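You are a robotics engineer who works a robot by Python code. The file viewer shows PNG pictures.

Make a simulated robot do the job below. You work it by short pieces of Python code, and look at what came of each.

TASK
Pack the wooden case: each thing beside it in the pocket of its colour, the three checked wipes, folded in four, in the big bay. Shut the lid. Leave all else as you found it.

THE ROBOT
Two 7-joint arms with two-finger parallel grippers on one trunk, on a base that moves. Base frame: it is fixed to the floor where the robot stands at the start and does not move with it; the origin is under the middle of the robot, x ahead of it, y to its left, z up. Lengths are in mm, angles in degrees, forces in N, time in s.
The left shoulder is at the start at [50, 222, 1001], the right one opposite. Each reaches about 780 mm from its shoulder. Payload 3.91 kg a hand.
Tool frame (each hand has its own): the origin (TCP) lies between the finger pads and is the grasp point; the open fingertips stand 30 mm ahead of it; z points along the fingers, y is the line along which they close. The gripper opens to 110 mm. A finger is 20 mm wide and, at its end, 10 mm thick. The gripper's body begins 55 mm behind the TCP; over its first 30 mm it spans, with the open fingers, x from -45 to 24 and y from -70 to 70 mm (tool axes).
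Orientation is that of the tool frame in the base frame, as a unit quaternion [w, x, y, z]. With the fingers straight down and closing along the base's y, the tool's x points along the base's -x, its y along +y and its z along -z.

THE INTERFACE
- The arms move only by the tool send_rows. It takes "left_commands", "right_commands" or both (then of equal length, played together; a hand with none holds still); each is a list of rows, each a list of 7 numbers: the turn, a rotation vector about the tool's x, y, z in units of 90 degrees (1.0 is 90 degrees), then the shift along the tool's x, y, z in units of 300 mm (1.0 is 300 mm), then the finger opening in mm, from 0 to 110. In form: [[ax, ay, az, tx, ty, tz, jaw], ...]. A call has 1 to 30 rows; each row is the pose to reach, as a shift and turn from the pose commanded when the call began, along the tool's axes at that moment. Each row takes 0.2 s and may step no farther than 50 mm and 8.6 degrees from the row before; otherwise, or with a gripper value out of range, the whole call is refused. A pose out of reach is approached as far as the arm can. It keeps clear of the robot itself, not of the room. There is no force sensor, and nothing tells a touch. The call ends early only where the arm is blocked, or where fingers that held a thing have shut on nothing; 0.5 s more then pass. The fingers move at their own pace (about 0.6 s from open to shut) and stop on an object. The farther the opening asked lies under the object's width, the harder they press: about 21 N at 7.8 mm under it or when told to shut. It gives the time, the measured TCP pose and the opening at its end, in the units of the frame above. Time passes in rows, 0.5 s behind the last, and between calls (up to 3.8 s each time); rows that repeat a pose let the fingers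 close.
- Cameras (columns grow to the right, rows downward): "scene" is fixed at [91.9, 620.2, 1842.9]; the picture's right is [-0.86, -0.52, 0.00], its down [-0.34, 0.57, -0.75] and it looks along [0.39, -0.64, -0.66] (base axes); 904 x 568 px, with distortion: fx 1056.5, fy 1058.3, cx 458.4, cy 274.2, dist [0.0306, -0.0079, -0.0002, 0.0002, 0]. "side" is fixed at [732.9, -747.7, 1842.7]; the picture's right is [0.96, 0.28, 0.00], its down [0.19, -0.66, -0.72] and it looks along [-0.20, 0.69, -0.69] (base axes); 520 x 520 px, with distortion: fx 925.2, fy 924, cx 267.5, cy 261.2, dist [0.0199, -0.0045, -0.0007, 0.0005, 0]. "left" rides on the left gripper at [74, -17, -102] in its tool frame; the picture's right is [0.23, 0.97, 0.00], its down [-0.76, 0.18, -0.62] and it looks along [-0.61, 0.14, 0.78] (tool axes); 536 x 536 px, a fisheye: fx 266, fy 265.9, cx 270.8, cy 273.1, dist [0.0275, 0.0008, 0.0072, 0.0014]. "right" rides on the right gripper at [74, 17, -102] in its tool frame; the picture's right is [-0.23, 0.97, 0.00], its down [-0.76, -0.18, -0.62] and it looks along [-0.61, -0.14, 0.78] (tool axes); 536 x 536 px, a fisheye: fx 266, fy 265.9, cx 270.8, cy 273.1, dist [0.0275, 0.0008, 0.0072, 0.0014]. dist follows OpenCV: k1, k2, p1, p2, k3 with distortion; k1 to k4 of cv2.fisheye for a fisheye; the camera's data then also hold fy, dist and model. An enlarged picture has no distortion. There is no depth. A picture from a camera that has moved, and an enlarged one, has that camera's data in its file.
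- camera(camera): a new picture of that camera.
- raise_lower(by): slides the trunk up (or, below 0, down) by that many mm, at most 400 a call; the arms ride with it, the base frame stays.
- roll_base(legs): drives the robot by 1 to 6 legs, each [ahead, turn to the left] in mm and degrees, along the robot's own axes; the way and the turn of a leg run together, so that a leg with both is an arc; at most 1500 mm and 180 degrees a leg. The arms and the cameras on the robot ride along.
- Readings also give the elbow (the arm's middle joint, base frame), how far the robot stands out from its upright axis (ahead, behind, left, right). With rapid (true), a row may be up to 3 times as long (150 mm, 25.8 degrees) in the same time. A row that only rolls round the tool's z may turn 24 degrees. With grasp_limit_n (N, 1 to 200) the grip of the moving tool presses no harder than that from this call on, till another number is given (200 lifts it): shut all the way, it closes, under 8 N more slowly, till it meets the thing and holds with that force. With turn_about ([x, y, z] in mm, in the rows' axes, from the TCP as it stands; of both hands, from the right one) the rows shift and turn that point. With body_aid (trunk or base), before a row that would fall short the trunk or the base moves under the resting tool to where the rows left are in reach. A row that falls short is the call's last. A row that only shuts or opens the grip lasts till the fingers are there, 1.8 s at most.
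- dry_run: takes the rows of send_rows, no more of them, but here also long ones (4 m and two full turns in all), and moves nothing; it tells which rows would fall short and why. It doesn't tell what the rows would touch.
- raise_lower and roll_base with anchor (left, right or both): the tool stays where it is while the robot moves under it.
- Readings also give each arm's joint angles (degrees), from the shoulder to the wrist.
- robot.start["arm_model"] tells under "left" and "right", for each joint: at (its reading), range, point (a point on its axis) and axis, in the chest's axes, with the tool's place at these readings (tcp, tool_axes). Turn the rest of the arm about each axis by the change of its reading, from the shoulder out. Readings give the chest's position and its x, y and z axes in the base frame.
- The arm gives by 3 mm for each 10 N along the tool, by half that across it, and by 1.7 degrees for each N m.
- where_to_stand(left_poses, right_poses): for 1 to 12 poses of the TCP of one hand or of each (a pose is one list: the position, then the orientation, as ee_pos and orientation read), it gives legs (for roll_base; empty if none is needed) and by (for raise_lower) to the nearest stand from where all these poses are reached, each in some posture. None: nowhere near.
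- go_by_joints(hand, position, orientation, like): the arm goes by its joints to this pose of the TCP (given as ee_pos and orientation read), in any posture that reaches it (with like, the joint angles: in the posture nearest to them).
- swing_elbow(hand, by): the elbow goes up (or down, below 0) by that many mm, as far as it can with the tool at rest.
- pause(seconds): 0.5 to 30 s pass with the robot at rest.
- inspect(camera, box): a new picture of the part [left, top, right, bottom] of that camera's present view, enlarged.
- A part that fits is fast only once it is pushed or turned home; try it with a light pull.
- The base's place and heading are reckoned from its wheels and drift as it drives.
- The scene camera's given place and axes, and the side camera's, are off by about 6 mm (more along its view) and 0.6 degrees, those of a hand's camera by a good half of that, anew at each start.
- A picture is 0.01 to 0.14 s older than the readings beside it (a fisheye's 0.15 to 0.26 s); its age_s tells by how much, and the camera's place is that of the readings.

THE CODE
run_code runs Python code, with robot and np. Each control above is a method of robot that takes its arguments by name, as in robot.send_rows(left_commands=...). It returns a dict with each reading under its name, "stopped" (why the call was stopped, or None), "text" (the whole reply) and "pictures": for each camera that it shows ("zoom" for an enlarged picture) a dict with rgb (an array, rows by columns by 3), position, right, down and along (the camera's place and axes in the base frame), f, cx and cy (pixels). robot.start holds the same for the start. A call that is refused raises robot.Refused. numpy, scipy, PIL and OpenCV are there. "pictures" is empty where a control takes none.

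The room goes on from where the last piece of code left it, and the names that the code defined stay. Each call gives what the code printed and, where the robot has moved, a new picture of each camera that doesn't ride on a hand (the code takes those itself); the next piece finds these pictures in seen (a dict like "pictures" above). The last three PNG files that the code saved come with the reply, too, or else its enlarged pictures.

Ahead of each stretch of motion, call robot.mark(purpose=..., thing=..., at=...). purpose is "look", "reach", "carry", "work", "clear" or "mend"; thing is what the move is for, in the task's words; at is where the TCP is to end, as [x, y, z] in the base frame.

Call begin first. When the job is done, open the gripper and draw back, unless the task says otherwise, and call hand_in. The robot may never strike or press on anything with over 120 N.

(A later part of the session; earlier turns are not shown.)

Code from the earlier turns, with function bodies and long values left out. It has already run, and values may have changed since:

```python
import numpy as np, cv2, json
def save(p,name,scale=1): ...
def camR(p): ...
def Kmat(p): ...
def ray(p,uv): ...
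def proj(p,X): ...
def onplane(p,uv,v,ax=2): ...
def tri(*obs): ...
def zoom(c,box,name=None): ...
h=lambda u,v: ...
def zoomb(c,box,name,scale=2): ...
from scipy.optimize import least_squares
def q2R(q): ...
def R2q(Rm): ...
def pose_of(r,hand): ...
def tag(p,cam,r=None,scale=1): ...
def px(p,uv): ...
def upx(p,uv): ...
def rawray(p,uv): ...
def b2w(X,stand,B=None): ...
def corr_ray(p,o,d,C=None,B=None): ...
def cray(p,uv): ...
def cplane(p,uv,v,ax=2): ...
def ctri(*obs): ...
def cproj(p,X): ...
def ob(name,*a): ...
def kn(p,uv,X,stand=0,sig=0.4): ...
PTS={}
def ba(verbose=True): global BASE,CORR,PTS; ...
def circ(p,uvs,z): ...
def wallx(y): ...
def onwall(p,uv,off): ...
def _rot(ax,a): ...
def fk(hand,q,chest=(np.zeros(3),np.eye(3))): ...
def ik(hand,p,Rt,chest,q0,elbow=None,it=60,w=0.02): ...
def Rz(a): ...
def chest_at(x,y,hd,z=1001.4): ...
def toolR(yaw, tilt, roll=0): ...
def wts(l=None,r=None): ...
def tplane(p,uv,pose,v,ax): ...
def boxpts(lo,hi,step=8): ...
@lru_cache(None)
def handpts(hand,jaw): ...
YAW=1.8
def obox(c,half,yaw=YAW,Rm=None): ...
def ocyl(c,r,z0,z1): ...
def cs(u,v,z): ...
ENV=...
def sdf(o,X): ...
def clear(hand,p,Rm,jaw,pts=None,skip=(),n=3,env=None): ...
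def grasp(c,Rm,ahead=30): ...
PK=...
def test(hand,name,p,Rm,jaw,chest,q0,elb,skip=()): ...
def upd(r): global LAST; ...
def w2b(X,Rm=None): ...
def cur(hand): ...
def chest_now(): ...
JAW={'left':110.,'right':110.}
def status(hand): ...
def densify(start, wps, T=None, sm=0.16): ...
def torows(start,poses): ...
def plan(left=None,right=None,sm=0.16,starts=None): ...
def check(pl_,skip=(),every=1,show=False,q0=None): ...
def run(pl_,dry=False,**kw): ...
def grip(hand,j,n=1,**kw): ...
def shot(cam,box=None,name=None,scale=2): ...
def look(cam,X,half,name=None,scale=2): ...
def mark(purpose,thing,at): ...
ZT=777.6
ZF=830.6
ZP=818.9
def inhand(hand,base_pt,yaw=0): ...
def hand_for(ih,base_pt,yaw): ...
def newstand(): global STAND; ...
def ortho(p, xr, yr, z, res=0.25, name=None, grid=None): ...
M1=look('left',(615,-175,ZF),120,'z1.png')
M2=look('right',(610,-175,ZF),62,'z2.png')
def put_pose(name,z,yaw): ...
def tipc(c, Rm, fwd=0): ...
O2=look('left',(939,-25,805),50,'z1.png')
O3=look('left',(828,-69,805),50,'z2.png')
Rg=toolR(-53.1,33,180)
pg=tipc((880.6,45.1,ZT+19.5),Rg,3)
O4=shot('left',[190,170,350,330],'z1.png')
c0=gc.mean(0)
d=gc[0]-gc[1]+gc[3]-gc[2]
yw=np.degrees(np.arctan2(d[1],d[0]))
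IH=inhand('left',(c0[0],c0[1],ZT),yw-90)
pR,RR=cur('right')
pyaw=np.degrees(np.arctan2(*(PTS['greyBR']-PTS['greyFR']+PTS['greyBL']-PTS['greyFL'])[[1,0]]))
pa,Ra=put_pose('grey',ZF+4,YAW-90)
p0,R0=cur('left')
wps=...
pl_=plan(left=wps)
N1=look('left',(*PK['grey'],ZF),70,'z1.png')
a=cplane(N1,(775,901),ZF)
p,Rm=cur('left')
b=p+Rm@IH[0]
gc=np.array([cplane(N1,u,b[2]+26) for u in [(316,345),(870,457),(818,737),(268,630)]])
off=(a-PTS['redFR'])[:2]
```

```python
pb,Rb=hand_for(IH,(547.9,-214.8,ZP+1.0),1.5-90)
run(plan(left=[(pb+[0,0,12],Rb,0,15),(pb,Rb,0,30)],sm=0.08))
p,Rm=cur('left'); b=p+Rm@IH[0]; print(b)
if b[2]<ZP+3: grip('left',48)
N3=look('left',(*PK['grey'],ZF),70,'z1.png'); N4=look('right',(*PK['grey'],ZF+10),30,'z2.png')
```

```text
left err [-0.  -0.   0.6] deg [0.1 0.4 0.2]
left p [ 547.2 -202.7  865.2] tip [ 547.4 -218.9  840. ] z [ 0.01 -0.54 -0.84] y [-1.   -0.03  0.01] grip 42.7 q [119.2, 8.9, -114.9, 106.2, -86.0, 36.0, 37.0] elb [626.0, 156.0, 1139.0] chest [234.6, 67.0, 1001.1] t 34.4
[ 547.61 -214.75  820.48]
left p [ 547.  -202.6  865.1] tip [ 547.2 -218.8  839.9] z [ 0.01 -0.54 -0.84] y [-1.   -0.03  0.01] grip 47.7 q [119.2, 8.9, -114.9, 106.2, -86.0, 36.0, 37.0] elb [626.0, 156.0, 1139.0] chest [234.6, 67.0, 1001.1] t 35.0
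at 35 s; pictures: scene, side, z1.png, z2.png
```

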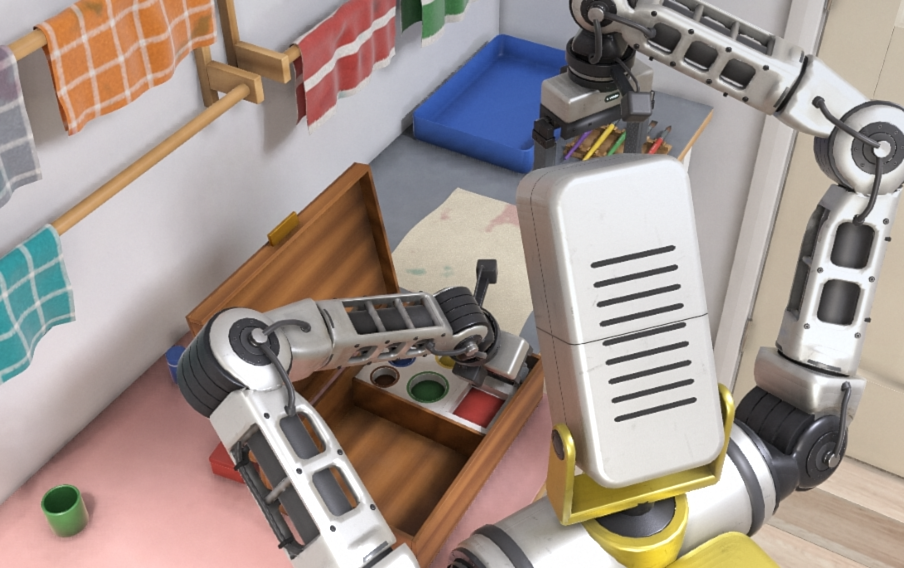

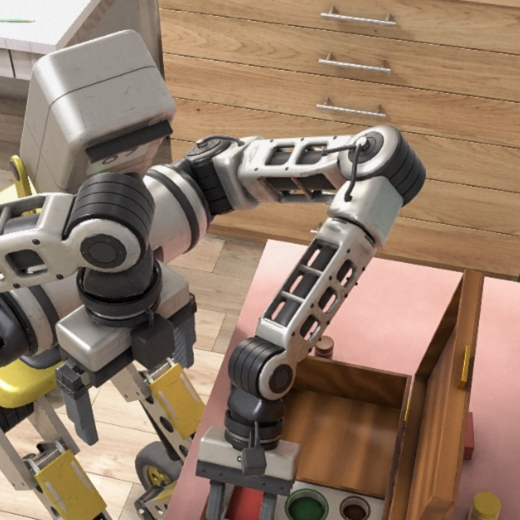

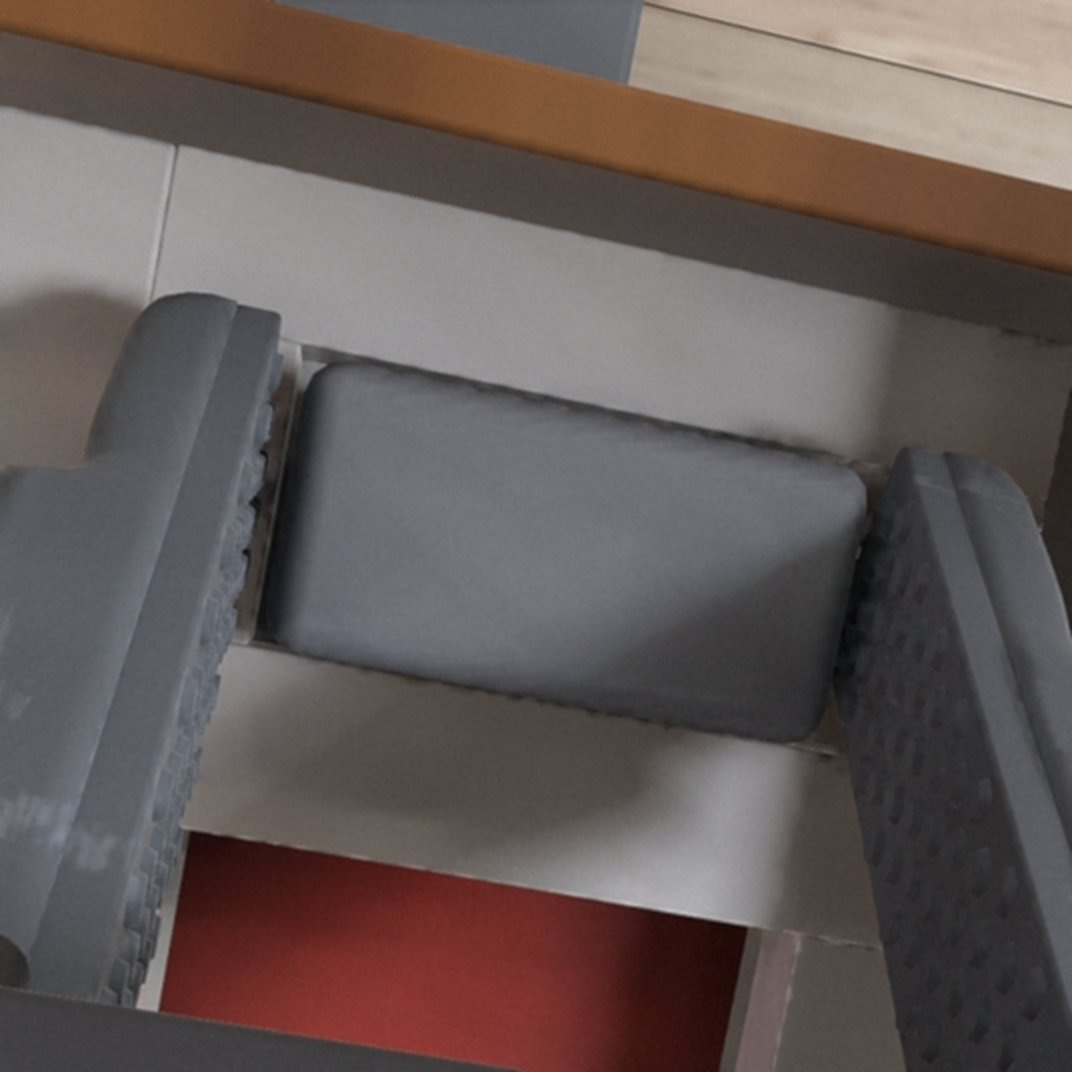

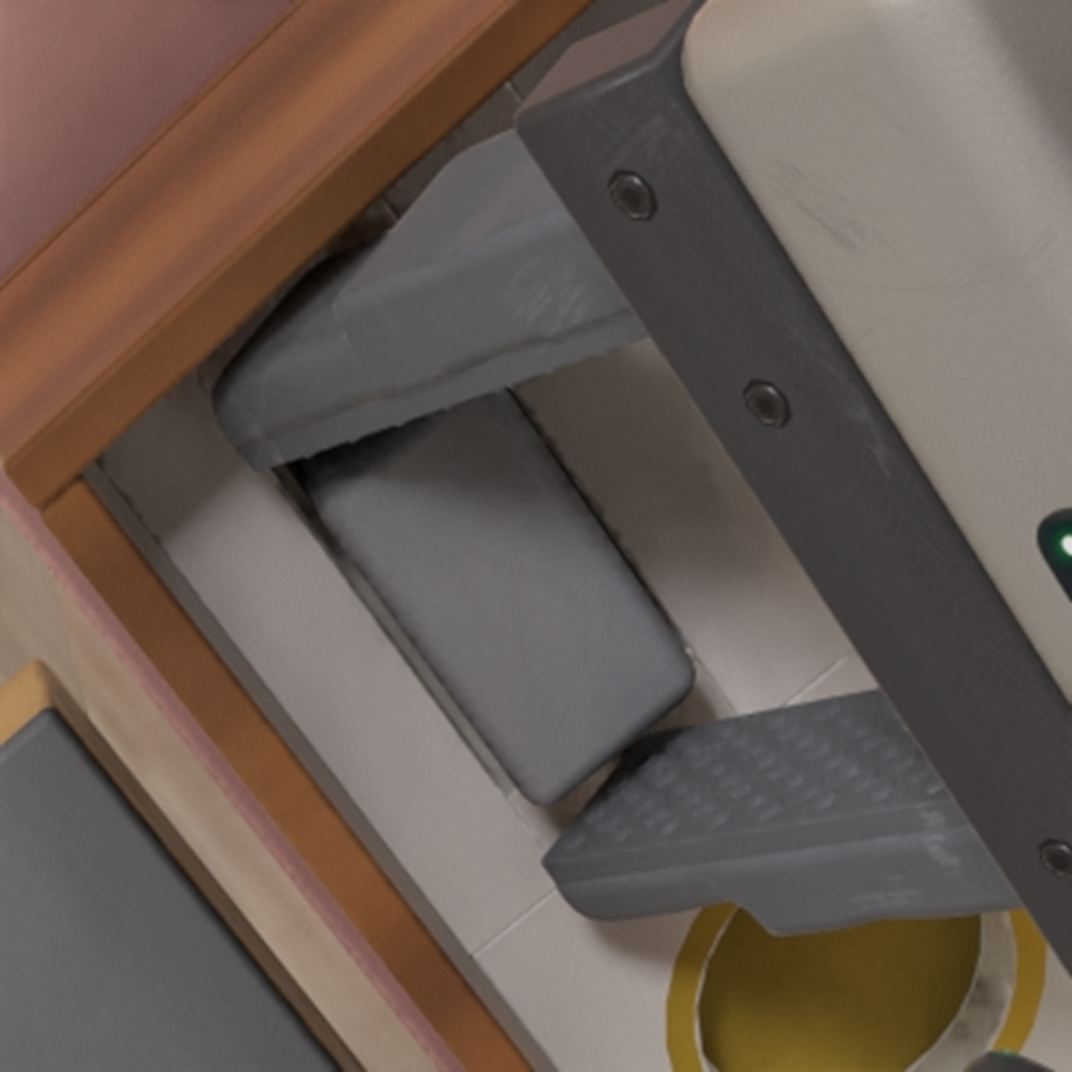

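```python
ENV['grey']=obox((*PK['grey'],ZP+14),(22,10.6,14))
p0,R0=cur('left')
Rg=toolR(-60,50,180); pg=tipc((939.2,-28.2,811.5),Rg,3.5)
wps=[(p0+[1,6,38],R0,48,100),((615,-60,922),toolR(-88,38,180),46),((645,140,908),toolR(-85,42,180),46),((775,150,868),toolR(-68,48,180),46),((850,80,845),Rg,46),(pg+[-20,35,4],Rg,46,170),(pg,Rg,46,70)]
pl_=plan(left=wps); check(pl_,skip=('grey','blue'),show=True)
```

```text
left 0 [ 547. -201.  874.] [ 120.   10. -114.  106.  -84.   37.   36.] e0.0 [ 626.  157. 1142.] (7.1, 'fing', 'cF')
left 1 [ 549. -196.  888.] [ 121.   11. -113.  107.  -82.   38.   34.] e0.0 [ 626.  167. 1147.] (9.6, 'fing', 'cF')
left 2 [ 557. -179.  902.] [ 123.   15. -112.  110.  -81.   39.   32.] e0.0 [ 629.  189. 1152.] (24.0, 'fing', 'cF')
left 3 [ 572. -148.  909.] [ 124.   23. -113.  115.  -81.   39.   29.] e0.0 [ 635.  228. 1151.] (41.9, 'fing', 'cF')
left 4 [ 590. -111.  915.] [ 125.   32. -114.  120.  -81.   39.   25.] e0.0 [ 637.  274. 1144.] (48.4, 'fing', 'div')
left 5 [606. -73. 919.] [ 126.   41. -115.  124.  -79.   40.   19.] e0.0 [ 634.  322. 1132.] (56.6, 'fing', 'div')
left 6 [618. -34. 919.] [ 127.   51. -116.  128.  -78.   42.   13.] e0.0 [ 624.  369. 1114.] (60.3, 'body', 'lidL')
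left 7 [625.   7. 917.] [ 128.   62. -118.  132.  -77.   44.    6.] e0.0 [ 606.  415. 1091.] (43.2, 'body', 'lidL')
left 8 [631.  49. 914.] [ 130.   73. -119.  135.  -75.   49.   -2.] e0.0 [ 579.  456. 1060.] (37.6, 'body', 'lidL')
left 9 [638.  89. 911.] [ 131.   84. -120.  135.  -72.   54.  -10.] e0.0 [ 547.  489. 1026.] (27.6, 'fing', 'cL')
left 10 [651. 123. 906.] [ 132.   92. -120.  134.  -71.   59.  -17.] e0.0 [519. 507. 997.] (32.8, 'fing', 'lidL')
left 11 [679. 140. 898.] [ 131.   95. -121.  130.  -72.   58.  -21.] e0.0 [509. 512. 987.] (37.1, 'fing', 'lidL')
left 12 [717. 145. 886.] [ 129.   93. -124.  125.  -73.   52.  -22.] e0.0 [515. 509. 992.] (33.6, 'fing', 'lidL')
left 13 [756. 144. 874.] [ 127.   89. -126.  119.  -74.   45.  -22.] e0.0 [ 530.  501. 1003.] (25.9, 'fing', 'lidL')
left 14 [790. 131. 863.] [ 124.   83. -129.  113.  -74.   37.  -19.] e0.0 [ 554.  484. 1021.] (37.2, 'fing', 'lidL')
left 15 [821. 107. 854.] [ 121.   74. -130.  107.  -74.   29.  -14.] e0.0 [ 583.  457. 1039.] (18.9, 'fing', 'red')
left 16 [850.  80. 846.] [ 117.   66. -130.  101.  -73.   24.  -11.] e0.0 [ 609.  426. 1051.] (27.9, 'cam', 'teal')
left 17 [875.  56. 841.] [ 112.   59. -128.   93.  -69.   22.  -13.] e0.0 [ 630.  395. 1053.] (20.8, 'cam', 'teal')
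left 18 [897.  34. 837.] [ 107.   54. -124.   86.  -64.   22.  -17.] e0.0 [ 645.  368. 1047.] (30.1, 'cam', 'teal')
left 19 [912.  17. 834.] [ 104.   50. -121.   80.  -61.   23.  -20.] e0.0 [ 654.  348. 1041.] (27.2, 'drum', 'teal')
left 20 [920.   4. 833.] [ 102.   47. -120.   76.  -59.   24.  -21.] e0.0 [ 660.  333. 1037.] (24.4, 'drum', 'teal')
left 21 [926.  -6. 831.] [ 101.   45. -118.   73.  -58.   24.  -22.] e0.0 [ 664.  322. 1034.] (20.8, 'fing', 'wall')
left 22 [929. -10. 831.] [ 100.   44. -118.   72.  -58.   24.  -23.] e0.0 [ 665.  317. 1033.] (18.3, 'fing', 'wall')
left 23 [929. -11. 831.] [ 100.   43. -118.   71.  -58.   25.  -23.] e0.0 [ 665.  316. 1032.] (17.7, 'fing', 'wall')
left 24 rows; worst [((7.1, 'fing', 'cF'), 0), ((9.6, 'fing', 'cF'), 1), ((17.7, 'fing', 'wall'), 23)] end q [ 100.   43. -118.   71.  -58.   25.  -23.]
at 35 s; pictures: none, as the robot has not moved
```

```python
mark('reach','blue bottle',pg)
run(pl_)
O1=look('left',(939.2,-28.2,820),70,'z2.png')
print(cproj(O1,(939.2,-28.2,825.5)))
grip('left',0,grasp_limit_n=10)
O4=shot('left',[190,170,350,330],'z1.png')
```

```text
left err [ 0.3 -0.4  2. ] deg [ 0.1 -0.4 -0.1]
left p [929.8 -11.7 832.8] tip [941.4 -31.6 813.6] z [ 0.39 -0.66 -0.64] y [-0.87 -0.5  -0.01] grip 47.7 q [96.3, 44.6, -110.4, 71.4, -65.8, 27.4, -19.2] elb [663.0, 324.0, 1019.0] chest [234.6, 67.0, 1001.6] t 40.3
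[546.02 535.27]
left p [929.8 -11.8 832.8] tip [941.4 -31.7 813.6] z [ 0.39 -0.66 -0.64] y [-0.87 -0.5  -0.01] grip 27.4 q [96.3, 44.6, -110.5, 71.5, -65.8, 27.4, -19.1] elb [663.0, 324.0, 1019.0] chest [234.6, 67.0, 1001.6] t 41.8
at 42 s; pictures: scene, side, z2.png, z1.png
```

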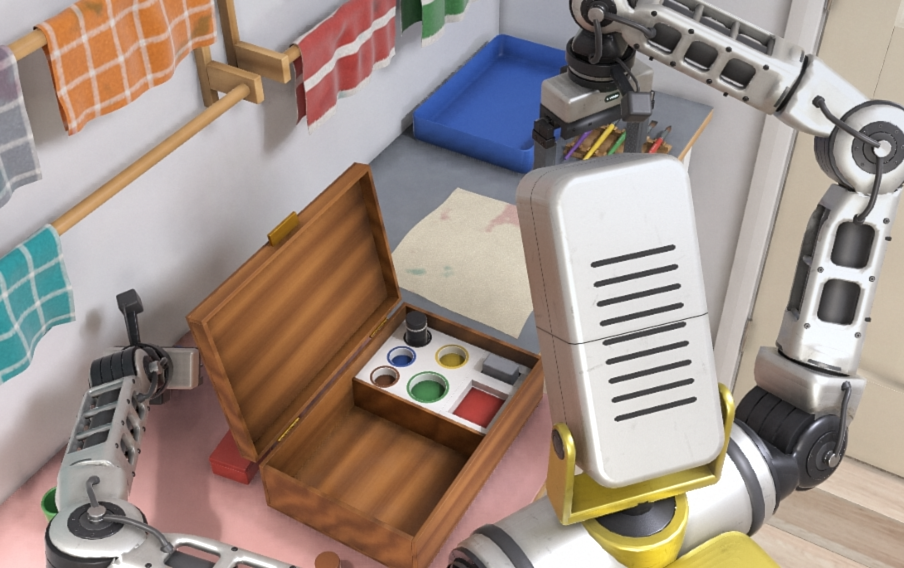

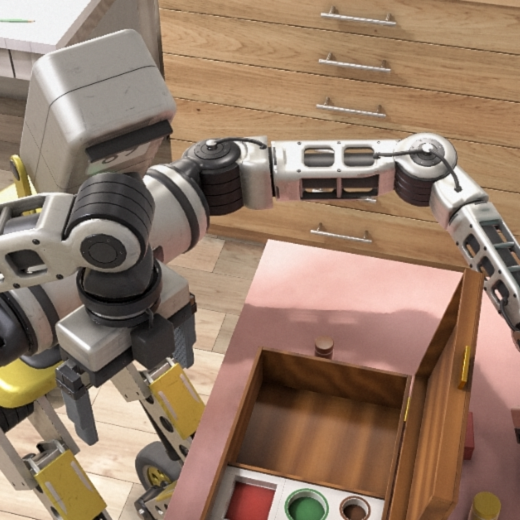

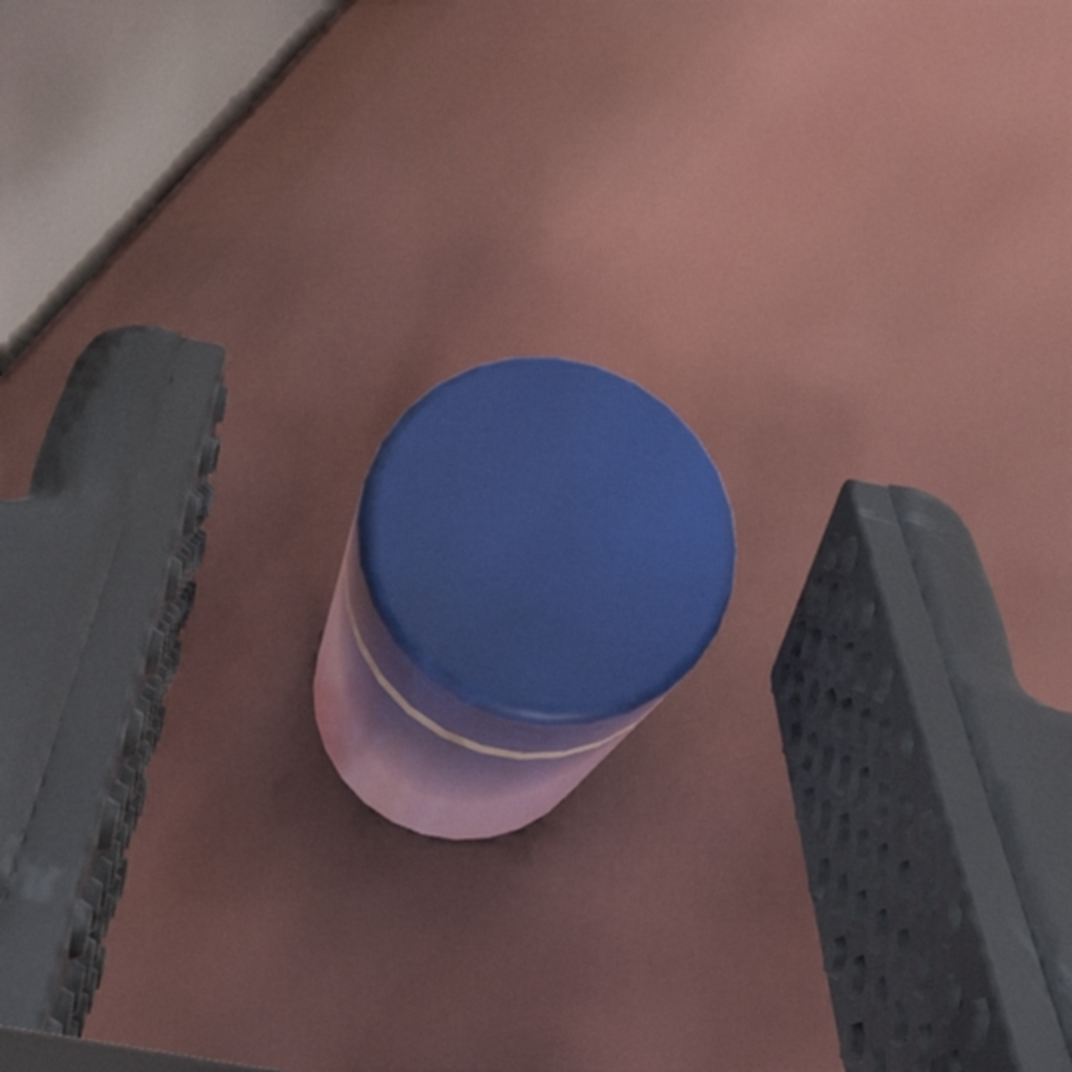

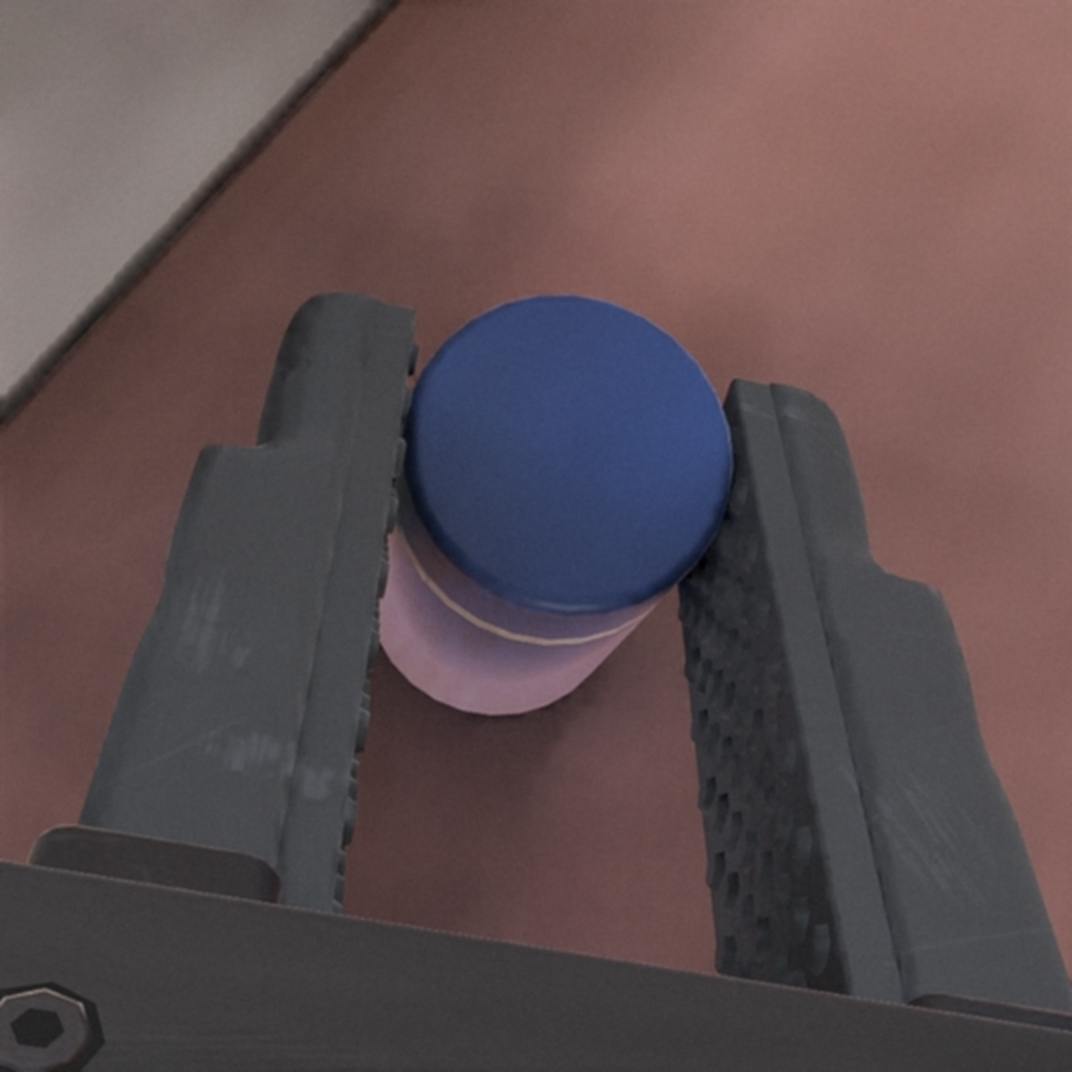

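```python
cb=circ(O4,[(382,645),(420,690),(490,715),(560,698),(600,667)],ZT+.5); ct=circ(O4,[(409,450),(460,333),(560,294),(675,335),(733,460),(680,578),(575,613),(465,570)],825.3); print(cb,ct)
c0=(cb[0]+ct[0])/2
IH=inhand('left',(c0[0],c0[1],ZT),-60)
HELD={}
_clear0=clear
def clear(hand,p,Rm,jaw,pts=None,skip=(),n=3,env=None):
    out=_clear0(hand,p,Rm,jaw,pts,skip,50,env)
    if hand in HELD:
        X=HELD[hand]@Rm.T+p
        out+= [(round(float(sdf(o,X).min()),1),'held',k) for k,o in (env or ENV).items() if k not in skip and k not in('table','foam')]
    return sorted(out)[:n]
def setheld(r,hh,rx=None):
    a=np.linspace(0,2*np.pi,16,endpoint=False)
    X=np.array([[r*np.cos(t),r*np.sin(t),z] for t in a for z in (0,hh/2,hh)]) if rx is None else boxpts((-r,-rx,0),(r,rx,hh),8)
    HELD['left']=X@IH[1].T+IH[0]
setheld(14,48); del ENV['blue']
JAW['left']=27.4
def held_wps(wps,w): return [(a[0],a[1],w)+tuple(a[3:]) for a in wps]
def carry(wps,w,skip=(),show=False):
    JAW['left']=w; check(plan(left=held_wps(wps,w)),skip=skip,show=show); JAW['left']=0; return plan(left=held_wps(wps,0))
OFF=np.array([-0.6,-0.7])
pa,Ra=hand_for(IH,(*(PK['blue']+OFF),ZF+5),-66)
p0,R0=cur('left')
wps=[(p0+[-8,12,12],R0,0,70),((850,85,850),R0,0,180),((770,155,888),toolR(-68,50,180),0),((648,145,930),toolR(-85,50,180),0),((635,-30,932),toolR(-80,50,180),0),(pa+[-5,10,35],Ra,0),(pa,Ra,0,70)]
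pl_=carry(wps,27.4)
```

```text
(array([939.8, -28.3]), np.float64(29.2), array([-0.1,  0.1,  0. , -0.2,  0.1])) (array([939.6, -28.1]), np.float64(28.0), array([-0.1, -0.1,  0.1,  0.2, -0.2, -0. ,  0. ,  0.1]))
left 23 rows; worst [((12.6, 'held', 'black'), 22), ((12.7, 'held', 'black'), 21), ((13.3, 'cam', 'teal'), 3)] end q [ 110.   30. -111.  114. -125.   42.   66.]
at 42 s; pictures: none, as the robot has not moved
```

```python
mark('carry','blue bottle',put_pose('blue',ZP,-66)[0])
run(pl_)
p,Rm=cur('left'); print('base',p+Rm@IH[0],PK['blue'])
N1=look('left',(*PK['blue'],ZF),70,'z1.png'); N2=look('right',(*PK['blue'],ZF+10),30,'z2.png')
```

```text
left err [0.3 0.4 0.5] deg [-0.1 -0.  -0.1]
left p [ 667.  -154.   891.3] tip [ 676.4 -175.   872.1] z [ 0.31 -0.7  -0.64] y [-0.92 -0.4  -0.01] grip 27.4 q [109.5, 30.5, -109.5, 114.3, -124.8, 42.5, 65.6] elb [663.0, 257.0, 1084.0] chest [234.6, 67.0, 1001.3] t 46.7
base [ 675.17 -171.41  836.13] [ 675.54 -171.02]
at 47 s; pictures: scene, side, z1.png, z2.png
```

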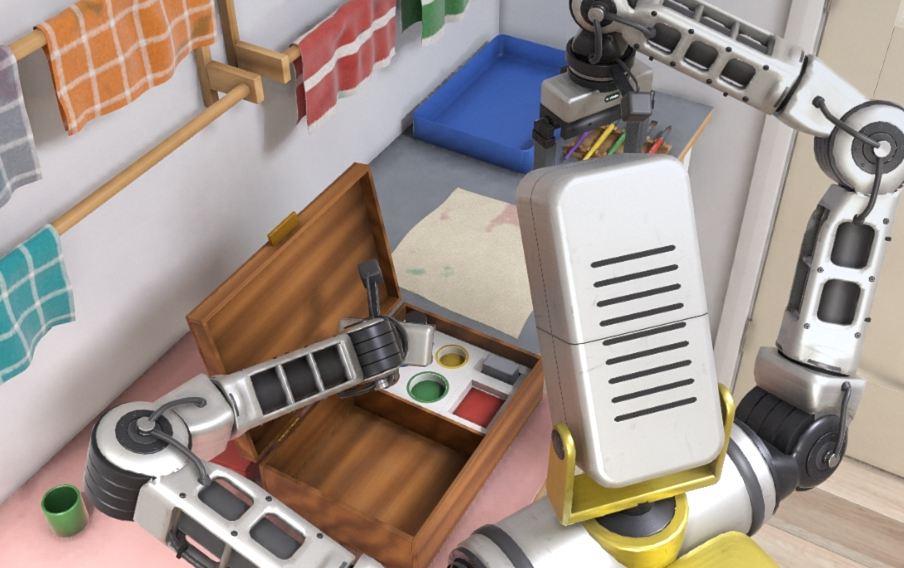

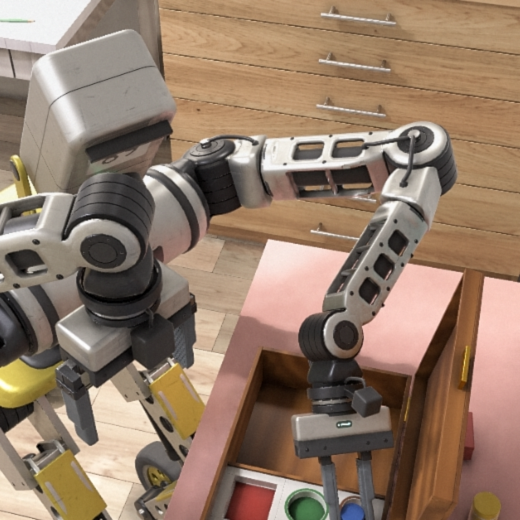

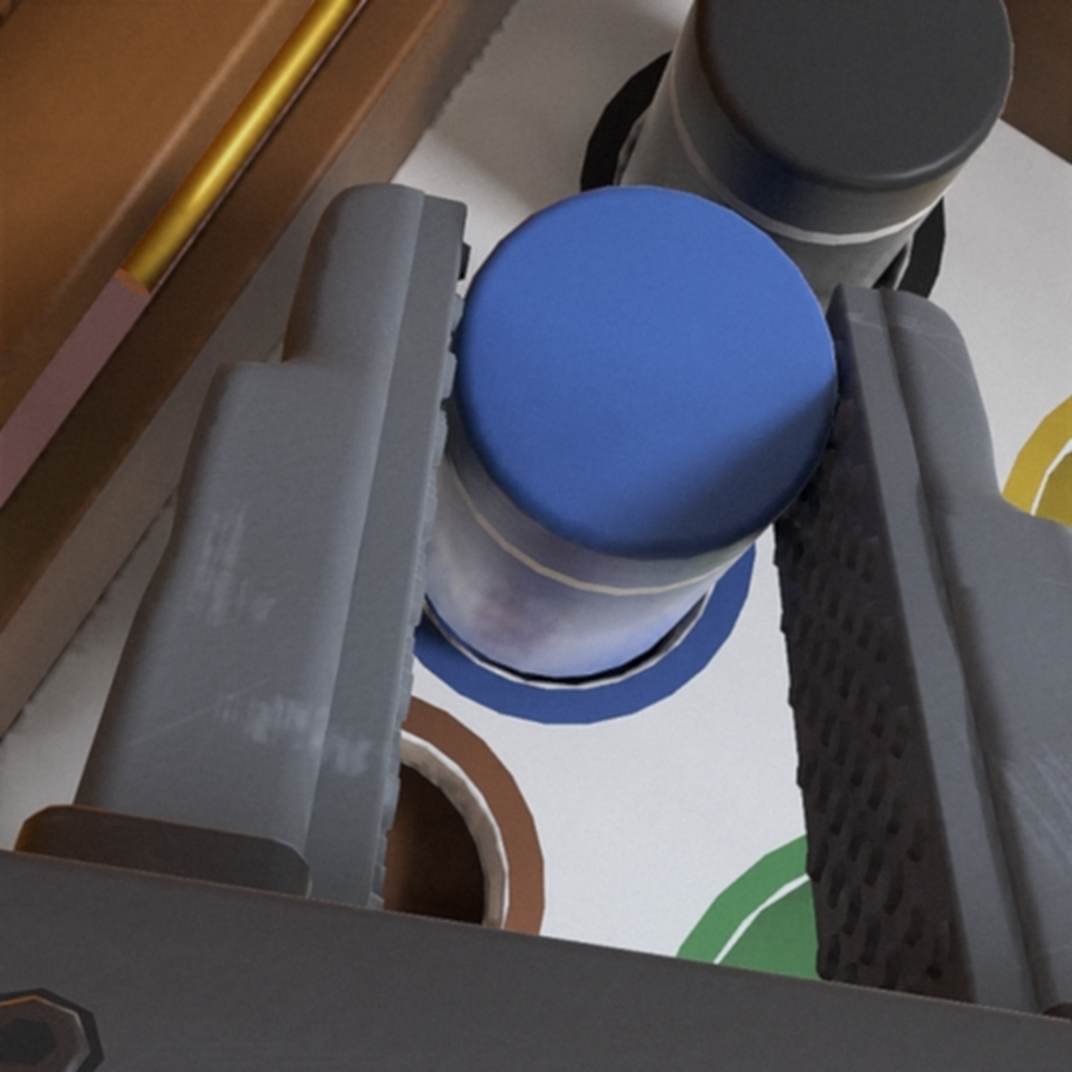

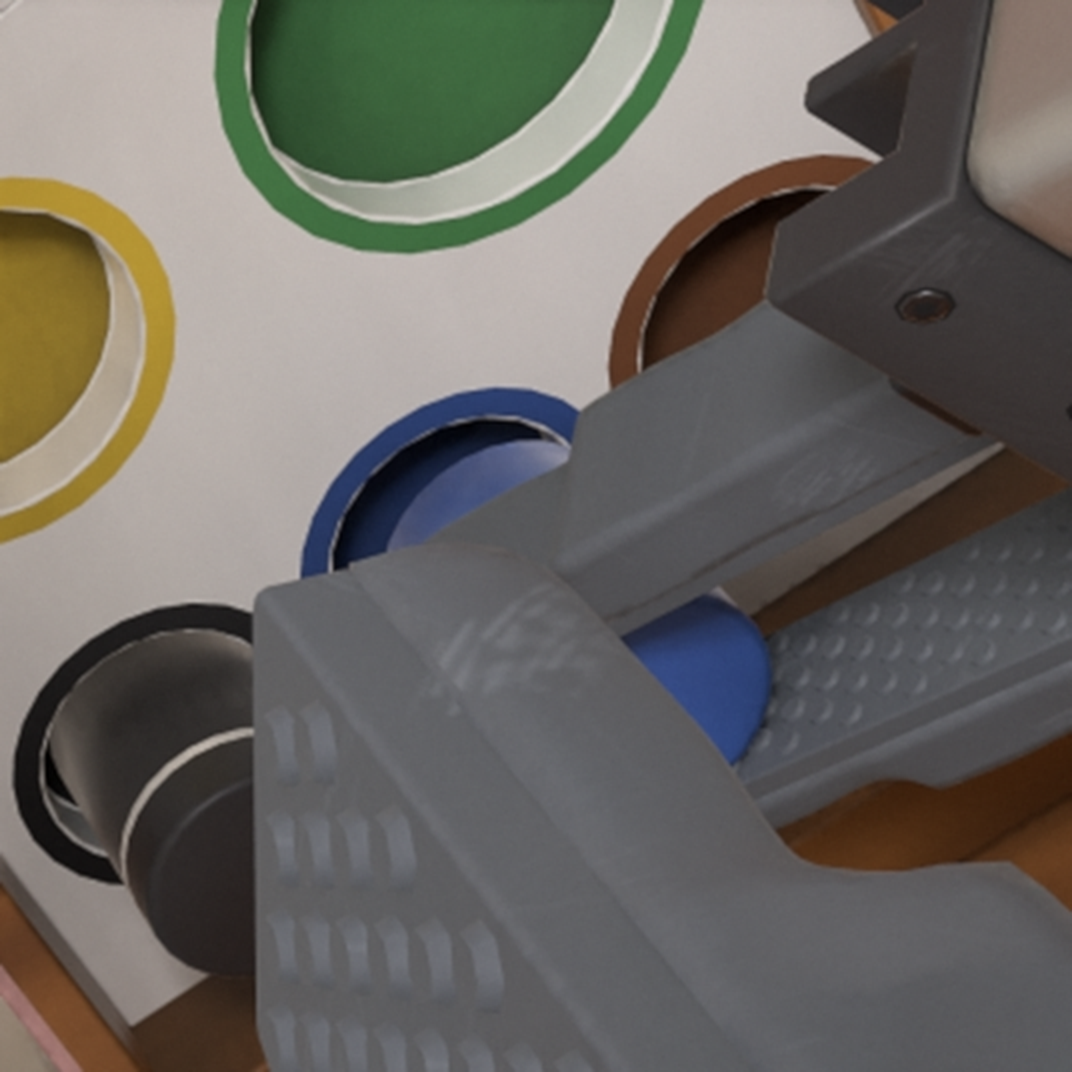

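```python
def circr(p,uvs,z,r,c0):
    X=np.array([cplane(p,uv,z)[:2] for uv in uvs]); s=least_squares(lambda c:np.linalg.norm(X-c,axis=1)-r,np.array(c0[:2],float)); return s.x,s.fun.round(1)
p,Rm=cur('left'); b=p+Rm@IH[0]
ring=circ(N1,[(415,658),(480,707),(560,724),(660,703),(730,634),(756,560)],ZF); print(ring)
foot=circr(N1,[(427,596),(470,648),(540,676),(600,675),(660,643)],b[2]+.5,14,b); print(foot,b)
print(circ(N1,[(456,370),(520,226),(635,185),(770,235),(837,380),(775,515),(655,556),(520,505)],b[2]+47.7))
```

```text
(array([ 675. , -173.4]), np.float64(39.5), array([-0. ,  0.1, -0.1,  0.1, -0.1,  0. ]))
(array([ 674.74, -170.8 ]), array([ 0.1,  0. , -0.2,  0. ,  0.1])) [ 675.17 -171.41  836.13]
(array([ 675. , -171.2]), np.float64(28.0), array([-0. , -0.1,  0. ,  0.1, -0. , -0. , -0. ,  0.1]))
at 47 s; pictures: none, as the robot has not moved
```

```python
print(circ(M1,[(303,350),(381,270),(459,349),(383,429)],ZF),circ(M1,[(226,496),(305,417),(384,496),(305,575)],ZF),circ(M1,[(150,641),(230,563),(310,641),(230,719)],ZF),circ(M1,[(484,492),(569,407),(654,492),(510,553)],ZF))
print('right cam green',circ(N2,[(215,70),(290,215),(410,253),(600,165),(690,40)],ZF),PK['green'],circ(M2,[(487,580),(540,475),(640,434),(718,515),(660,628),(560,669)],ZF))
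RO={'black':19.3,'blue':19.3,'brown':19.3,'yellow':22.3,'green':27.4}
def ringfit(p,pts,extra=()):
    def res(t):
        rr=[]
        for n,uvs in pts.items():
            for uv in uvs:
                o,d=cray(p,uv); o=o+t; X=o+d*(ZF-o[2])/d[2]; rr.append(np.linalg.norm(X[:2]-PK[n])-RO[n])
        for uv,X in extra:
            o,d=cray(p,uv); o=o+t; Y=o+d*(X[2]-o[2])/d[2]; rr+=list((Y-X)[:2])
        return rr
    s=least_squares(res,np.zeros(3)); return s.x,np.round(s.fun,1)
print(ringfit(N1,{'blue':[(415,658),(480,707),(560,724),(660,703),(730,634),(756,560)],'black':[(581,188),(600,120),(668,52),(945,205),(930,293)],'brown':[(413,698),(490,750),(540,850),(541,930)],'green':[(678,955),(730,885),(805,836)],'yellow':[(1003,498),(1030,435),(1070,397)]}))
```

```text
(array([ 676.6, -212.1]), np.float64(38.6), array([ 0., -0.,  0., -0.])) (array([ 675.5, -170.8]), np.float64(38.8), array([-0.,  0., -0.,  0.])) (array([ 674.3, -129.9]), np.float64(38.8), array([ 0., -0.,  0., -0.])) (array([ 618.3, -206.1]), np.float64(44.4), array([ 0.2, -0.1,  0.1, -0.2]))
right cam green (array([ 615.7, -144.5]), np.float64(54.9), array([ 0.1, -0.2,  0.3, -0.1,  0. ])) [ 615.94 -143.4 ] (array([ 616.2, -143.6]), np.float64(54.0), array([ 0.2, -0.5,  0.1,  0.6, -0.9,  0.5]))
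(array([ 0.61,  2.03, -0.77]), array([ 0.2,  0.3,  0.1,  0.3,  0.2,  0.4, -0. , -0.1,  0. ,  0.4,  0.2,  0.1,  0. , -0.2, -0.1,  0.5,  0.6,  0.4, -0.1,  0.1, -0.1]))
at 47 s; pictures: none, as the robot has not moved
```

```python
pb,Rb=hand_for(IH,(675.2,-173.6,ZP+1.5),-66)
run(plan(left=[(pb+[0,0,14.5],Rb,0,12),(pb,Rb,0,30)],sm=0.08))
p,Rm=cur('left'); b=p+Rm@IH[0]; print(b)
if b[2]<ZP+3.5: grip('left',34)
N3=look('left',(*PK['blue'],ZF),80,'z1.png')
```

```text
left err [ 0.6 -0.3 -0.2] deg [-0.1 -0.  -0.1]
left p [ 667.6 -156.6  875.4] tip [ 677.  -177.6  856.2] z [ 0.31 -0.7  -0.64] y [-0.92 -0.4  -0.01] grip 27.4 q [108.0, 29.7, -110.9, 113.8, -128.2, 41.7, 67.9] elb [665.0, 252.0, 1077.0] chest [234.6, 67.0, 1000.7] t 47.9
[ 675.75 -174.01  820.23]
left p [ 667.5 -156.6  875.5] tip [ 677.1 -177.5  856.3] z [ 0.32 -0.7  -0.64] y [-0.91 -0.41 -0.01] grip 34.4 q [107.9, 29.5, -110.7, 113.9, -128.6, 42.3, 68.5] elb [665.0, 251.0, 1076.0] chest [234.5, 67.0, 1000.7] t 48.5
at 49 s; pictures: scene, side, z1.png
```

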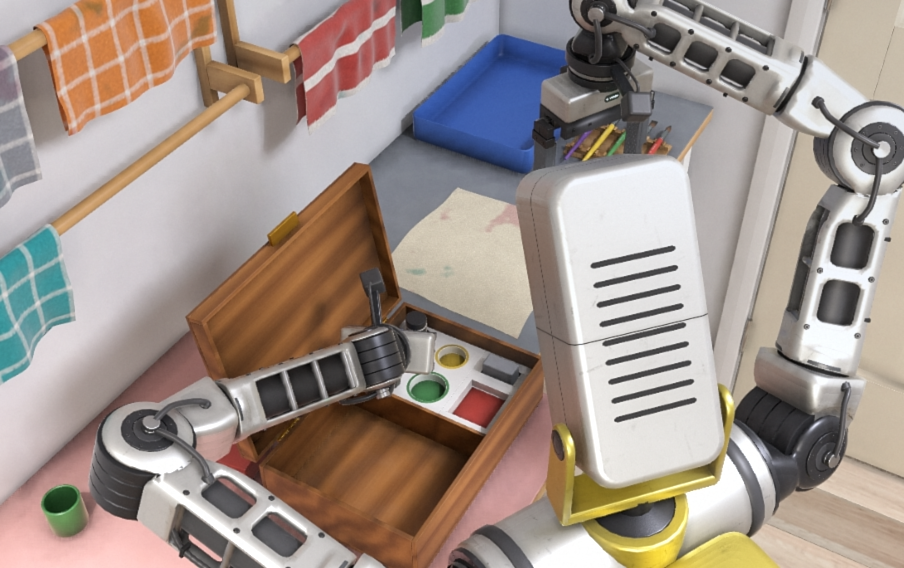

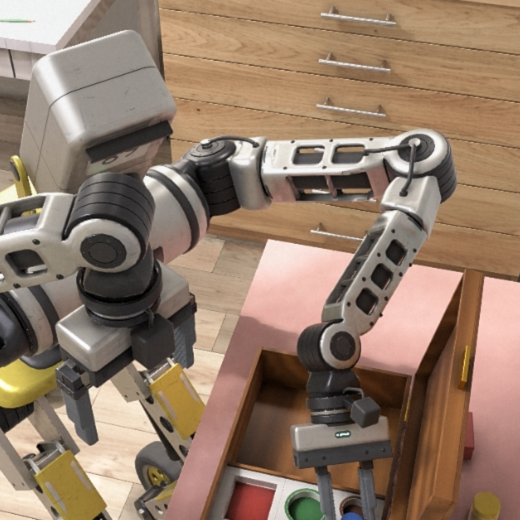

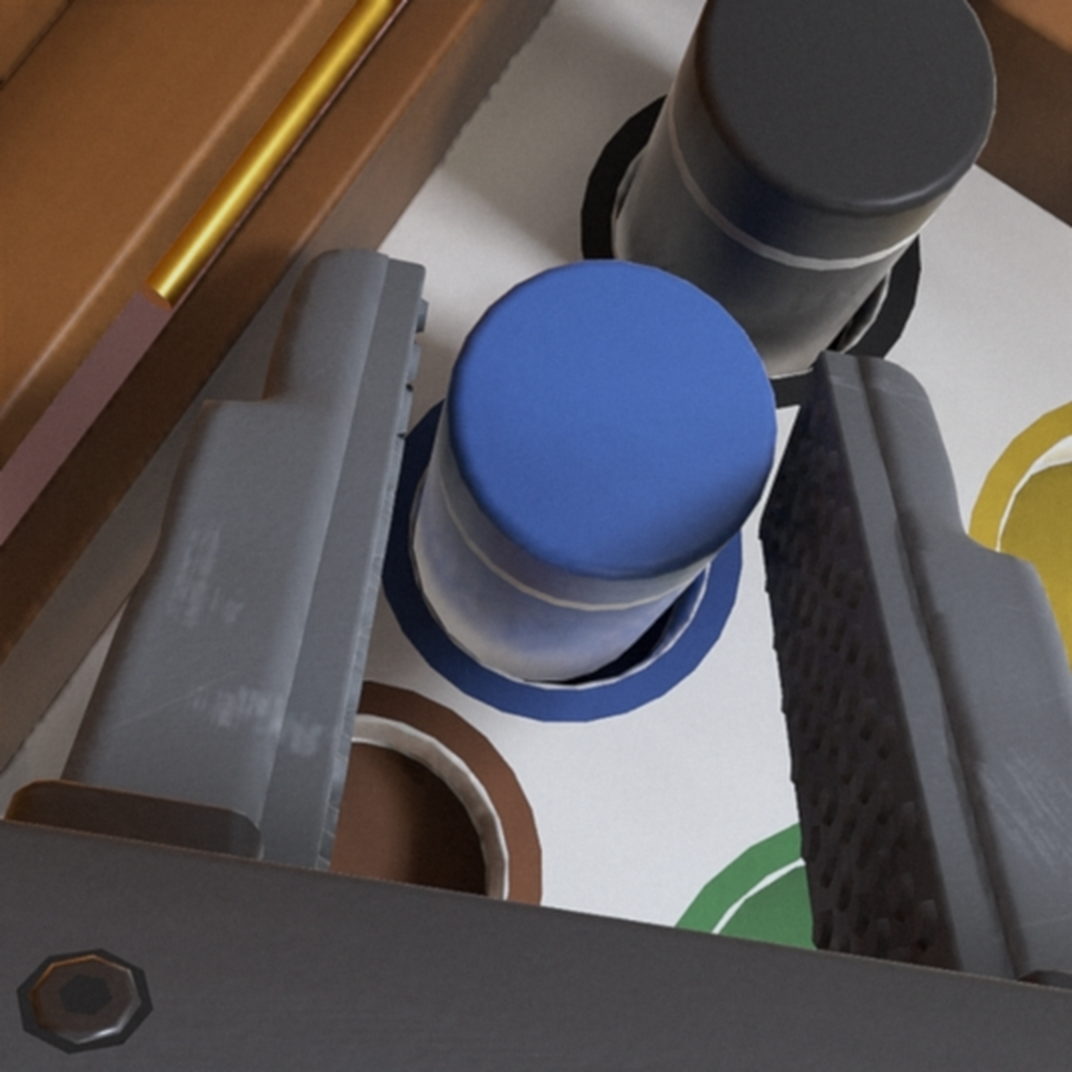

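```python
HELD.clear(); ENV['blue']=ocyl(PK['blue'],14,ZP,ZP+48.6)
p0,R0=cur('left')
Rg=toolR(-92,50,180); pg=tipc((828.3,-75.6,808),Rg,3.5)
wps=[(p0-R0[:,2]*16+[0,0,24],R0,35,100),((632,-50,922),toolR(-80,48,180),50),((645,145,908),toolR(-88,48,180),50),((770,150,875),toolR(-88,50,180),50),((832,85,853),Rg,50),(pg+[3,55,14],Rg,50,170),(pg,Rg,50,80)]
pl_=plan(left=wps); check(pl_,skip=('blue','yellow'),show=True)
```

```text
left 0 [ 666. -154.  883.] [ 109.   30. -111.  115. -127.   43.   68.] e0.0 [ 664.  251. 1082.] (9.1, 'fing', 'cB')
left 1 [ 663. -146.  897.] [ 112.   32. -110.  116. -124.   42.   66.] e0.0 [ 661.  261. 1091.] (19.5, 'fing', 'cB')
left 2 [ 656. -125.  909.] [ 115.   36. -111.  120. -119.   41.   61.] e0.0 [ 656.  286. 1100.] (32.7, 'fing', 'lidB')
left 3 [645. -90. 916.] [ 119.   44. -113.  125. -111.   37.   50.] e0.0 [ 645.  326. 1104.] (42.1, 'fing', 'lidB')
left 4 [637. -50. 919.] [ 123.   53. -116.  130. -101.   34.   35.] e0.0 [ 629.  372. 1099.] (47.4, 'fing', 'cB')
left 5 [635.  -9. 919.] [ 126.   63. -119.  134.  -90.   35.   19.] e0.0 [ 607.  417. 1081.] (40.4, 'body', 'lidL')
left 6 [638.  33. 916.] [ 127.   74. -120.  136.  -81.   39.    3.] e0.0 [ 579.  458. 1053.] (33.0, 'body', 'lidL')
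left 7 [640.  74. 913.] [ 128.   85. -120.  136.  -73.   46.  -11.] e0.0 [ 545.  491. 1021.] (32.8, 'fing', 'cL')
left 8 [646. 113. 909.] [ 129.   94. -119.  134.  -68.   53.  -23.] e0.0 [513. 510. 991.] (32.1, 'fing', 'lidL')
left 9 [665. 138. 903.] [ 129.   97. -120.  130.  -64.   57.  -33.] e0.0 [500. 516. 980.] (33.4, 'fing', 'lidL')
left 10 [699. 146. 894.] [ 128.   94. -122.  122.  -59.   56.  -41.] e0.0 [511. 511. 989.] (38.2, 'fing', 'lidL')
left 11 [738. 146. 883.] [ 126.   88. -126.  112.  -53.   53.  -50.] e0.0 [ 533.  499. 1006.] (36.8, 'fing', 'lidL')
left 12 [774. 136. 873.] [ 123.   80. -128.  103.  -45.   50.  -59.] e0.0 [ 562.  478. 1026.] (26.8, 'fing', 'lidL')
left 13 [803. 113. 863.] [ 118.   71. -127.   94.  -36.   48.  -67.] e0.0 [ 593.  447. 1041.] (32.4, 'drum', 'teal')
left 14 [823.  83. 854.] [ 112.   64. -126.   87.  -31.   47.  -71.] e0.0 [ 618.  415. 1046.] (18.4, 'drum', 'teal')
left 15 [831.  50. 848.] [ 109.   58. -124.   84.  -28.   45.  -71.] e0.0 [ 635.  388. 1047.] (13.0, 'fing', 'red')
left 16 [832.  19. 844.] [ 107.   53. -123.   82.  -27.   42.  -70.] e0.0 [ 646.  365. 1048.] (16.4, 'fing', 'red')
left 17 [831.  -6. 839.] [ 106.   49. -123.   80.  -27.   40.  -69.] e0.0 [ 654.  346. 1047.] (24.6, 'drum', 'teal')
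left 18 [831. -24. 835.] [ 105.   46. -123.   79.  -26.   39.  -68.] e0.0 [ 659.  332. 1046.] (28.6, 'drum', 'teal')
left 19 [830. -39. 832.] [ 104.   44. -122.   78.  -26.   38.  -68.] e0.0 [ 663.  319. 1045.] (26.2, 'fing', 'table')
left 20 [829. -51. 829.] [ 103.   42. -122.   77.  -26.   37.  -68.] e0.0 [ 665.  310. 1043.] (23.3, 'fing', 'table')
left 21 [829. -55. 827.] [ 103.   41. -122.   76.  -26.   37.  -67.] e0.0 [ 666.  306. 1043.] (22.0, 'fing', 'table')
left 22 [829. -56. 827.] [ 103.   41. -122.   76.  -25.   37.  -67.] e0.0 [ 666.  305. 1042.] (21.8, 'fing', 'table')
left 23 rows; worst [((9.1, 'fing', 'cB'), 0), ((13.0, 'fing', 'red'), 15), ((16.4, 'fing', 'red'), 16)] end q [ 103.   41. -122.   76.  -25.   37.  -67.]
at 49 s; pictures: none, as the robot has not moved
```

```python
mark('reach','yellow jar',pg)
run(pl_)
O1=look('left',(828.3,-75.6,820),70,'z2.png')
print(cproj(O1,(828.3,-75.6,823)))
grip('left',0,grasp_limit_n=10)
O4=shot('left',[190,170,350,330],'z1.png')
```

```text
left err [ 0.6 -1.2  0.1] deg [ 0.1  0.2 -0.4]
left p [829.6 -57.3 827.4] tip [828.5 -80.2 808.1] z [-0.03 -0.76 -0.65] y [-1.    0.04  0.  ] grip 49.5 q [101.0, 41.4, -118.5, 75.7, -29.1, 38.1, -65.3] elb [665.0, 310.0, 1035.0] chest [234.6, 67.0, 999.6] t 53.3
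[541.22 553.18]
left p [829.7 -57.3 827.5] tip [828.6 -80.2 808.2] z [-0.03 -0.76 -0.65] y [-1.    0.04  0.  ] grip 33.5 q [101.0, 41.4, -118.5, 75.7, -29.1, 38.1, -65.2] elb [665.0, 310.0, 1035.0] chest [234.6, 67.0, 999.6] t 54.7
at 55 s; pictures: scene, side, z2.png, z1.png
```

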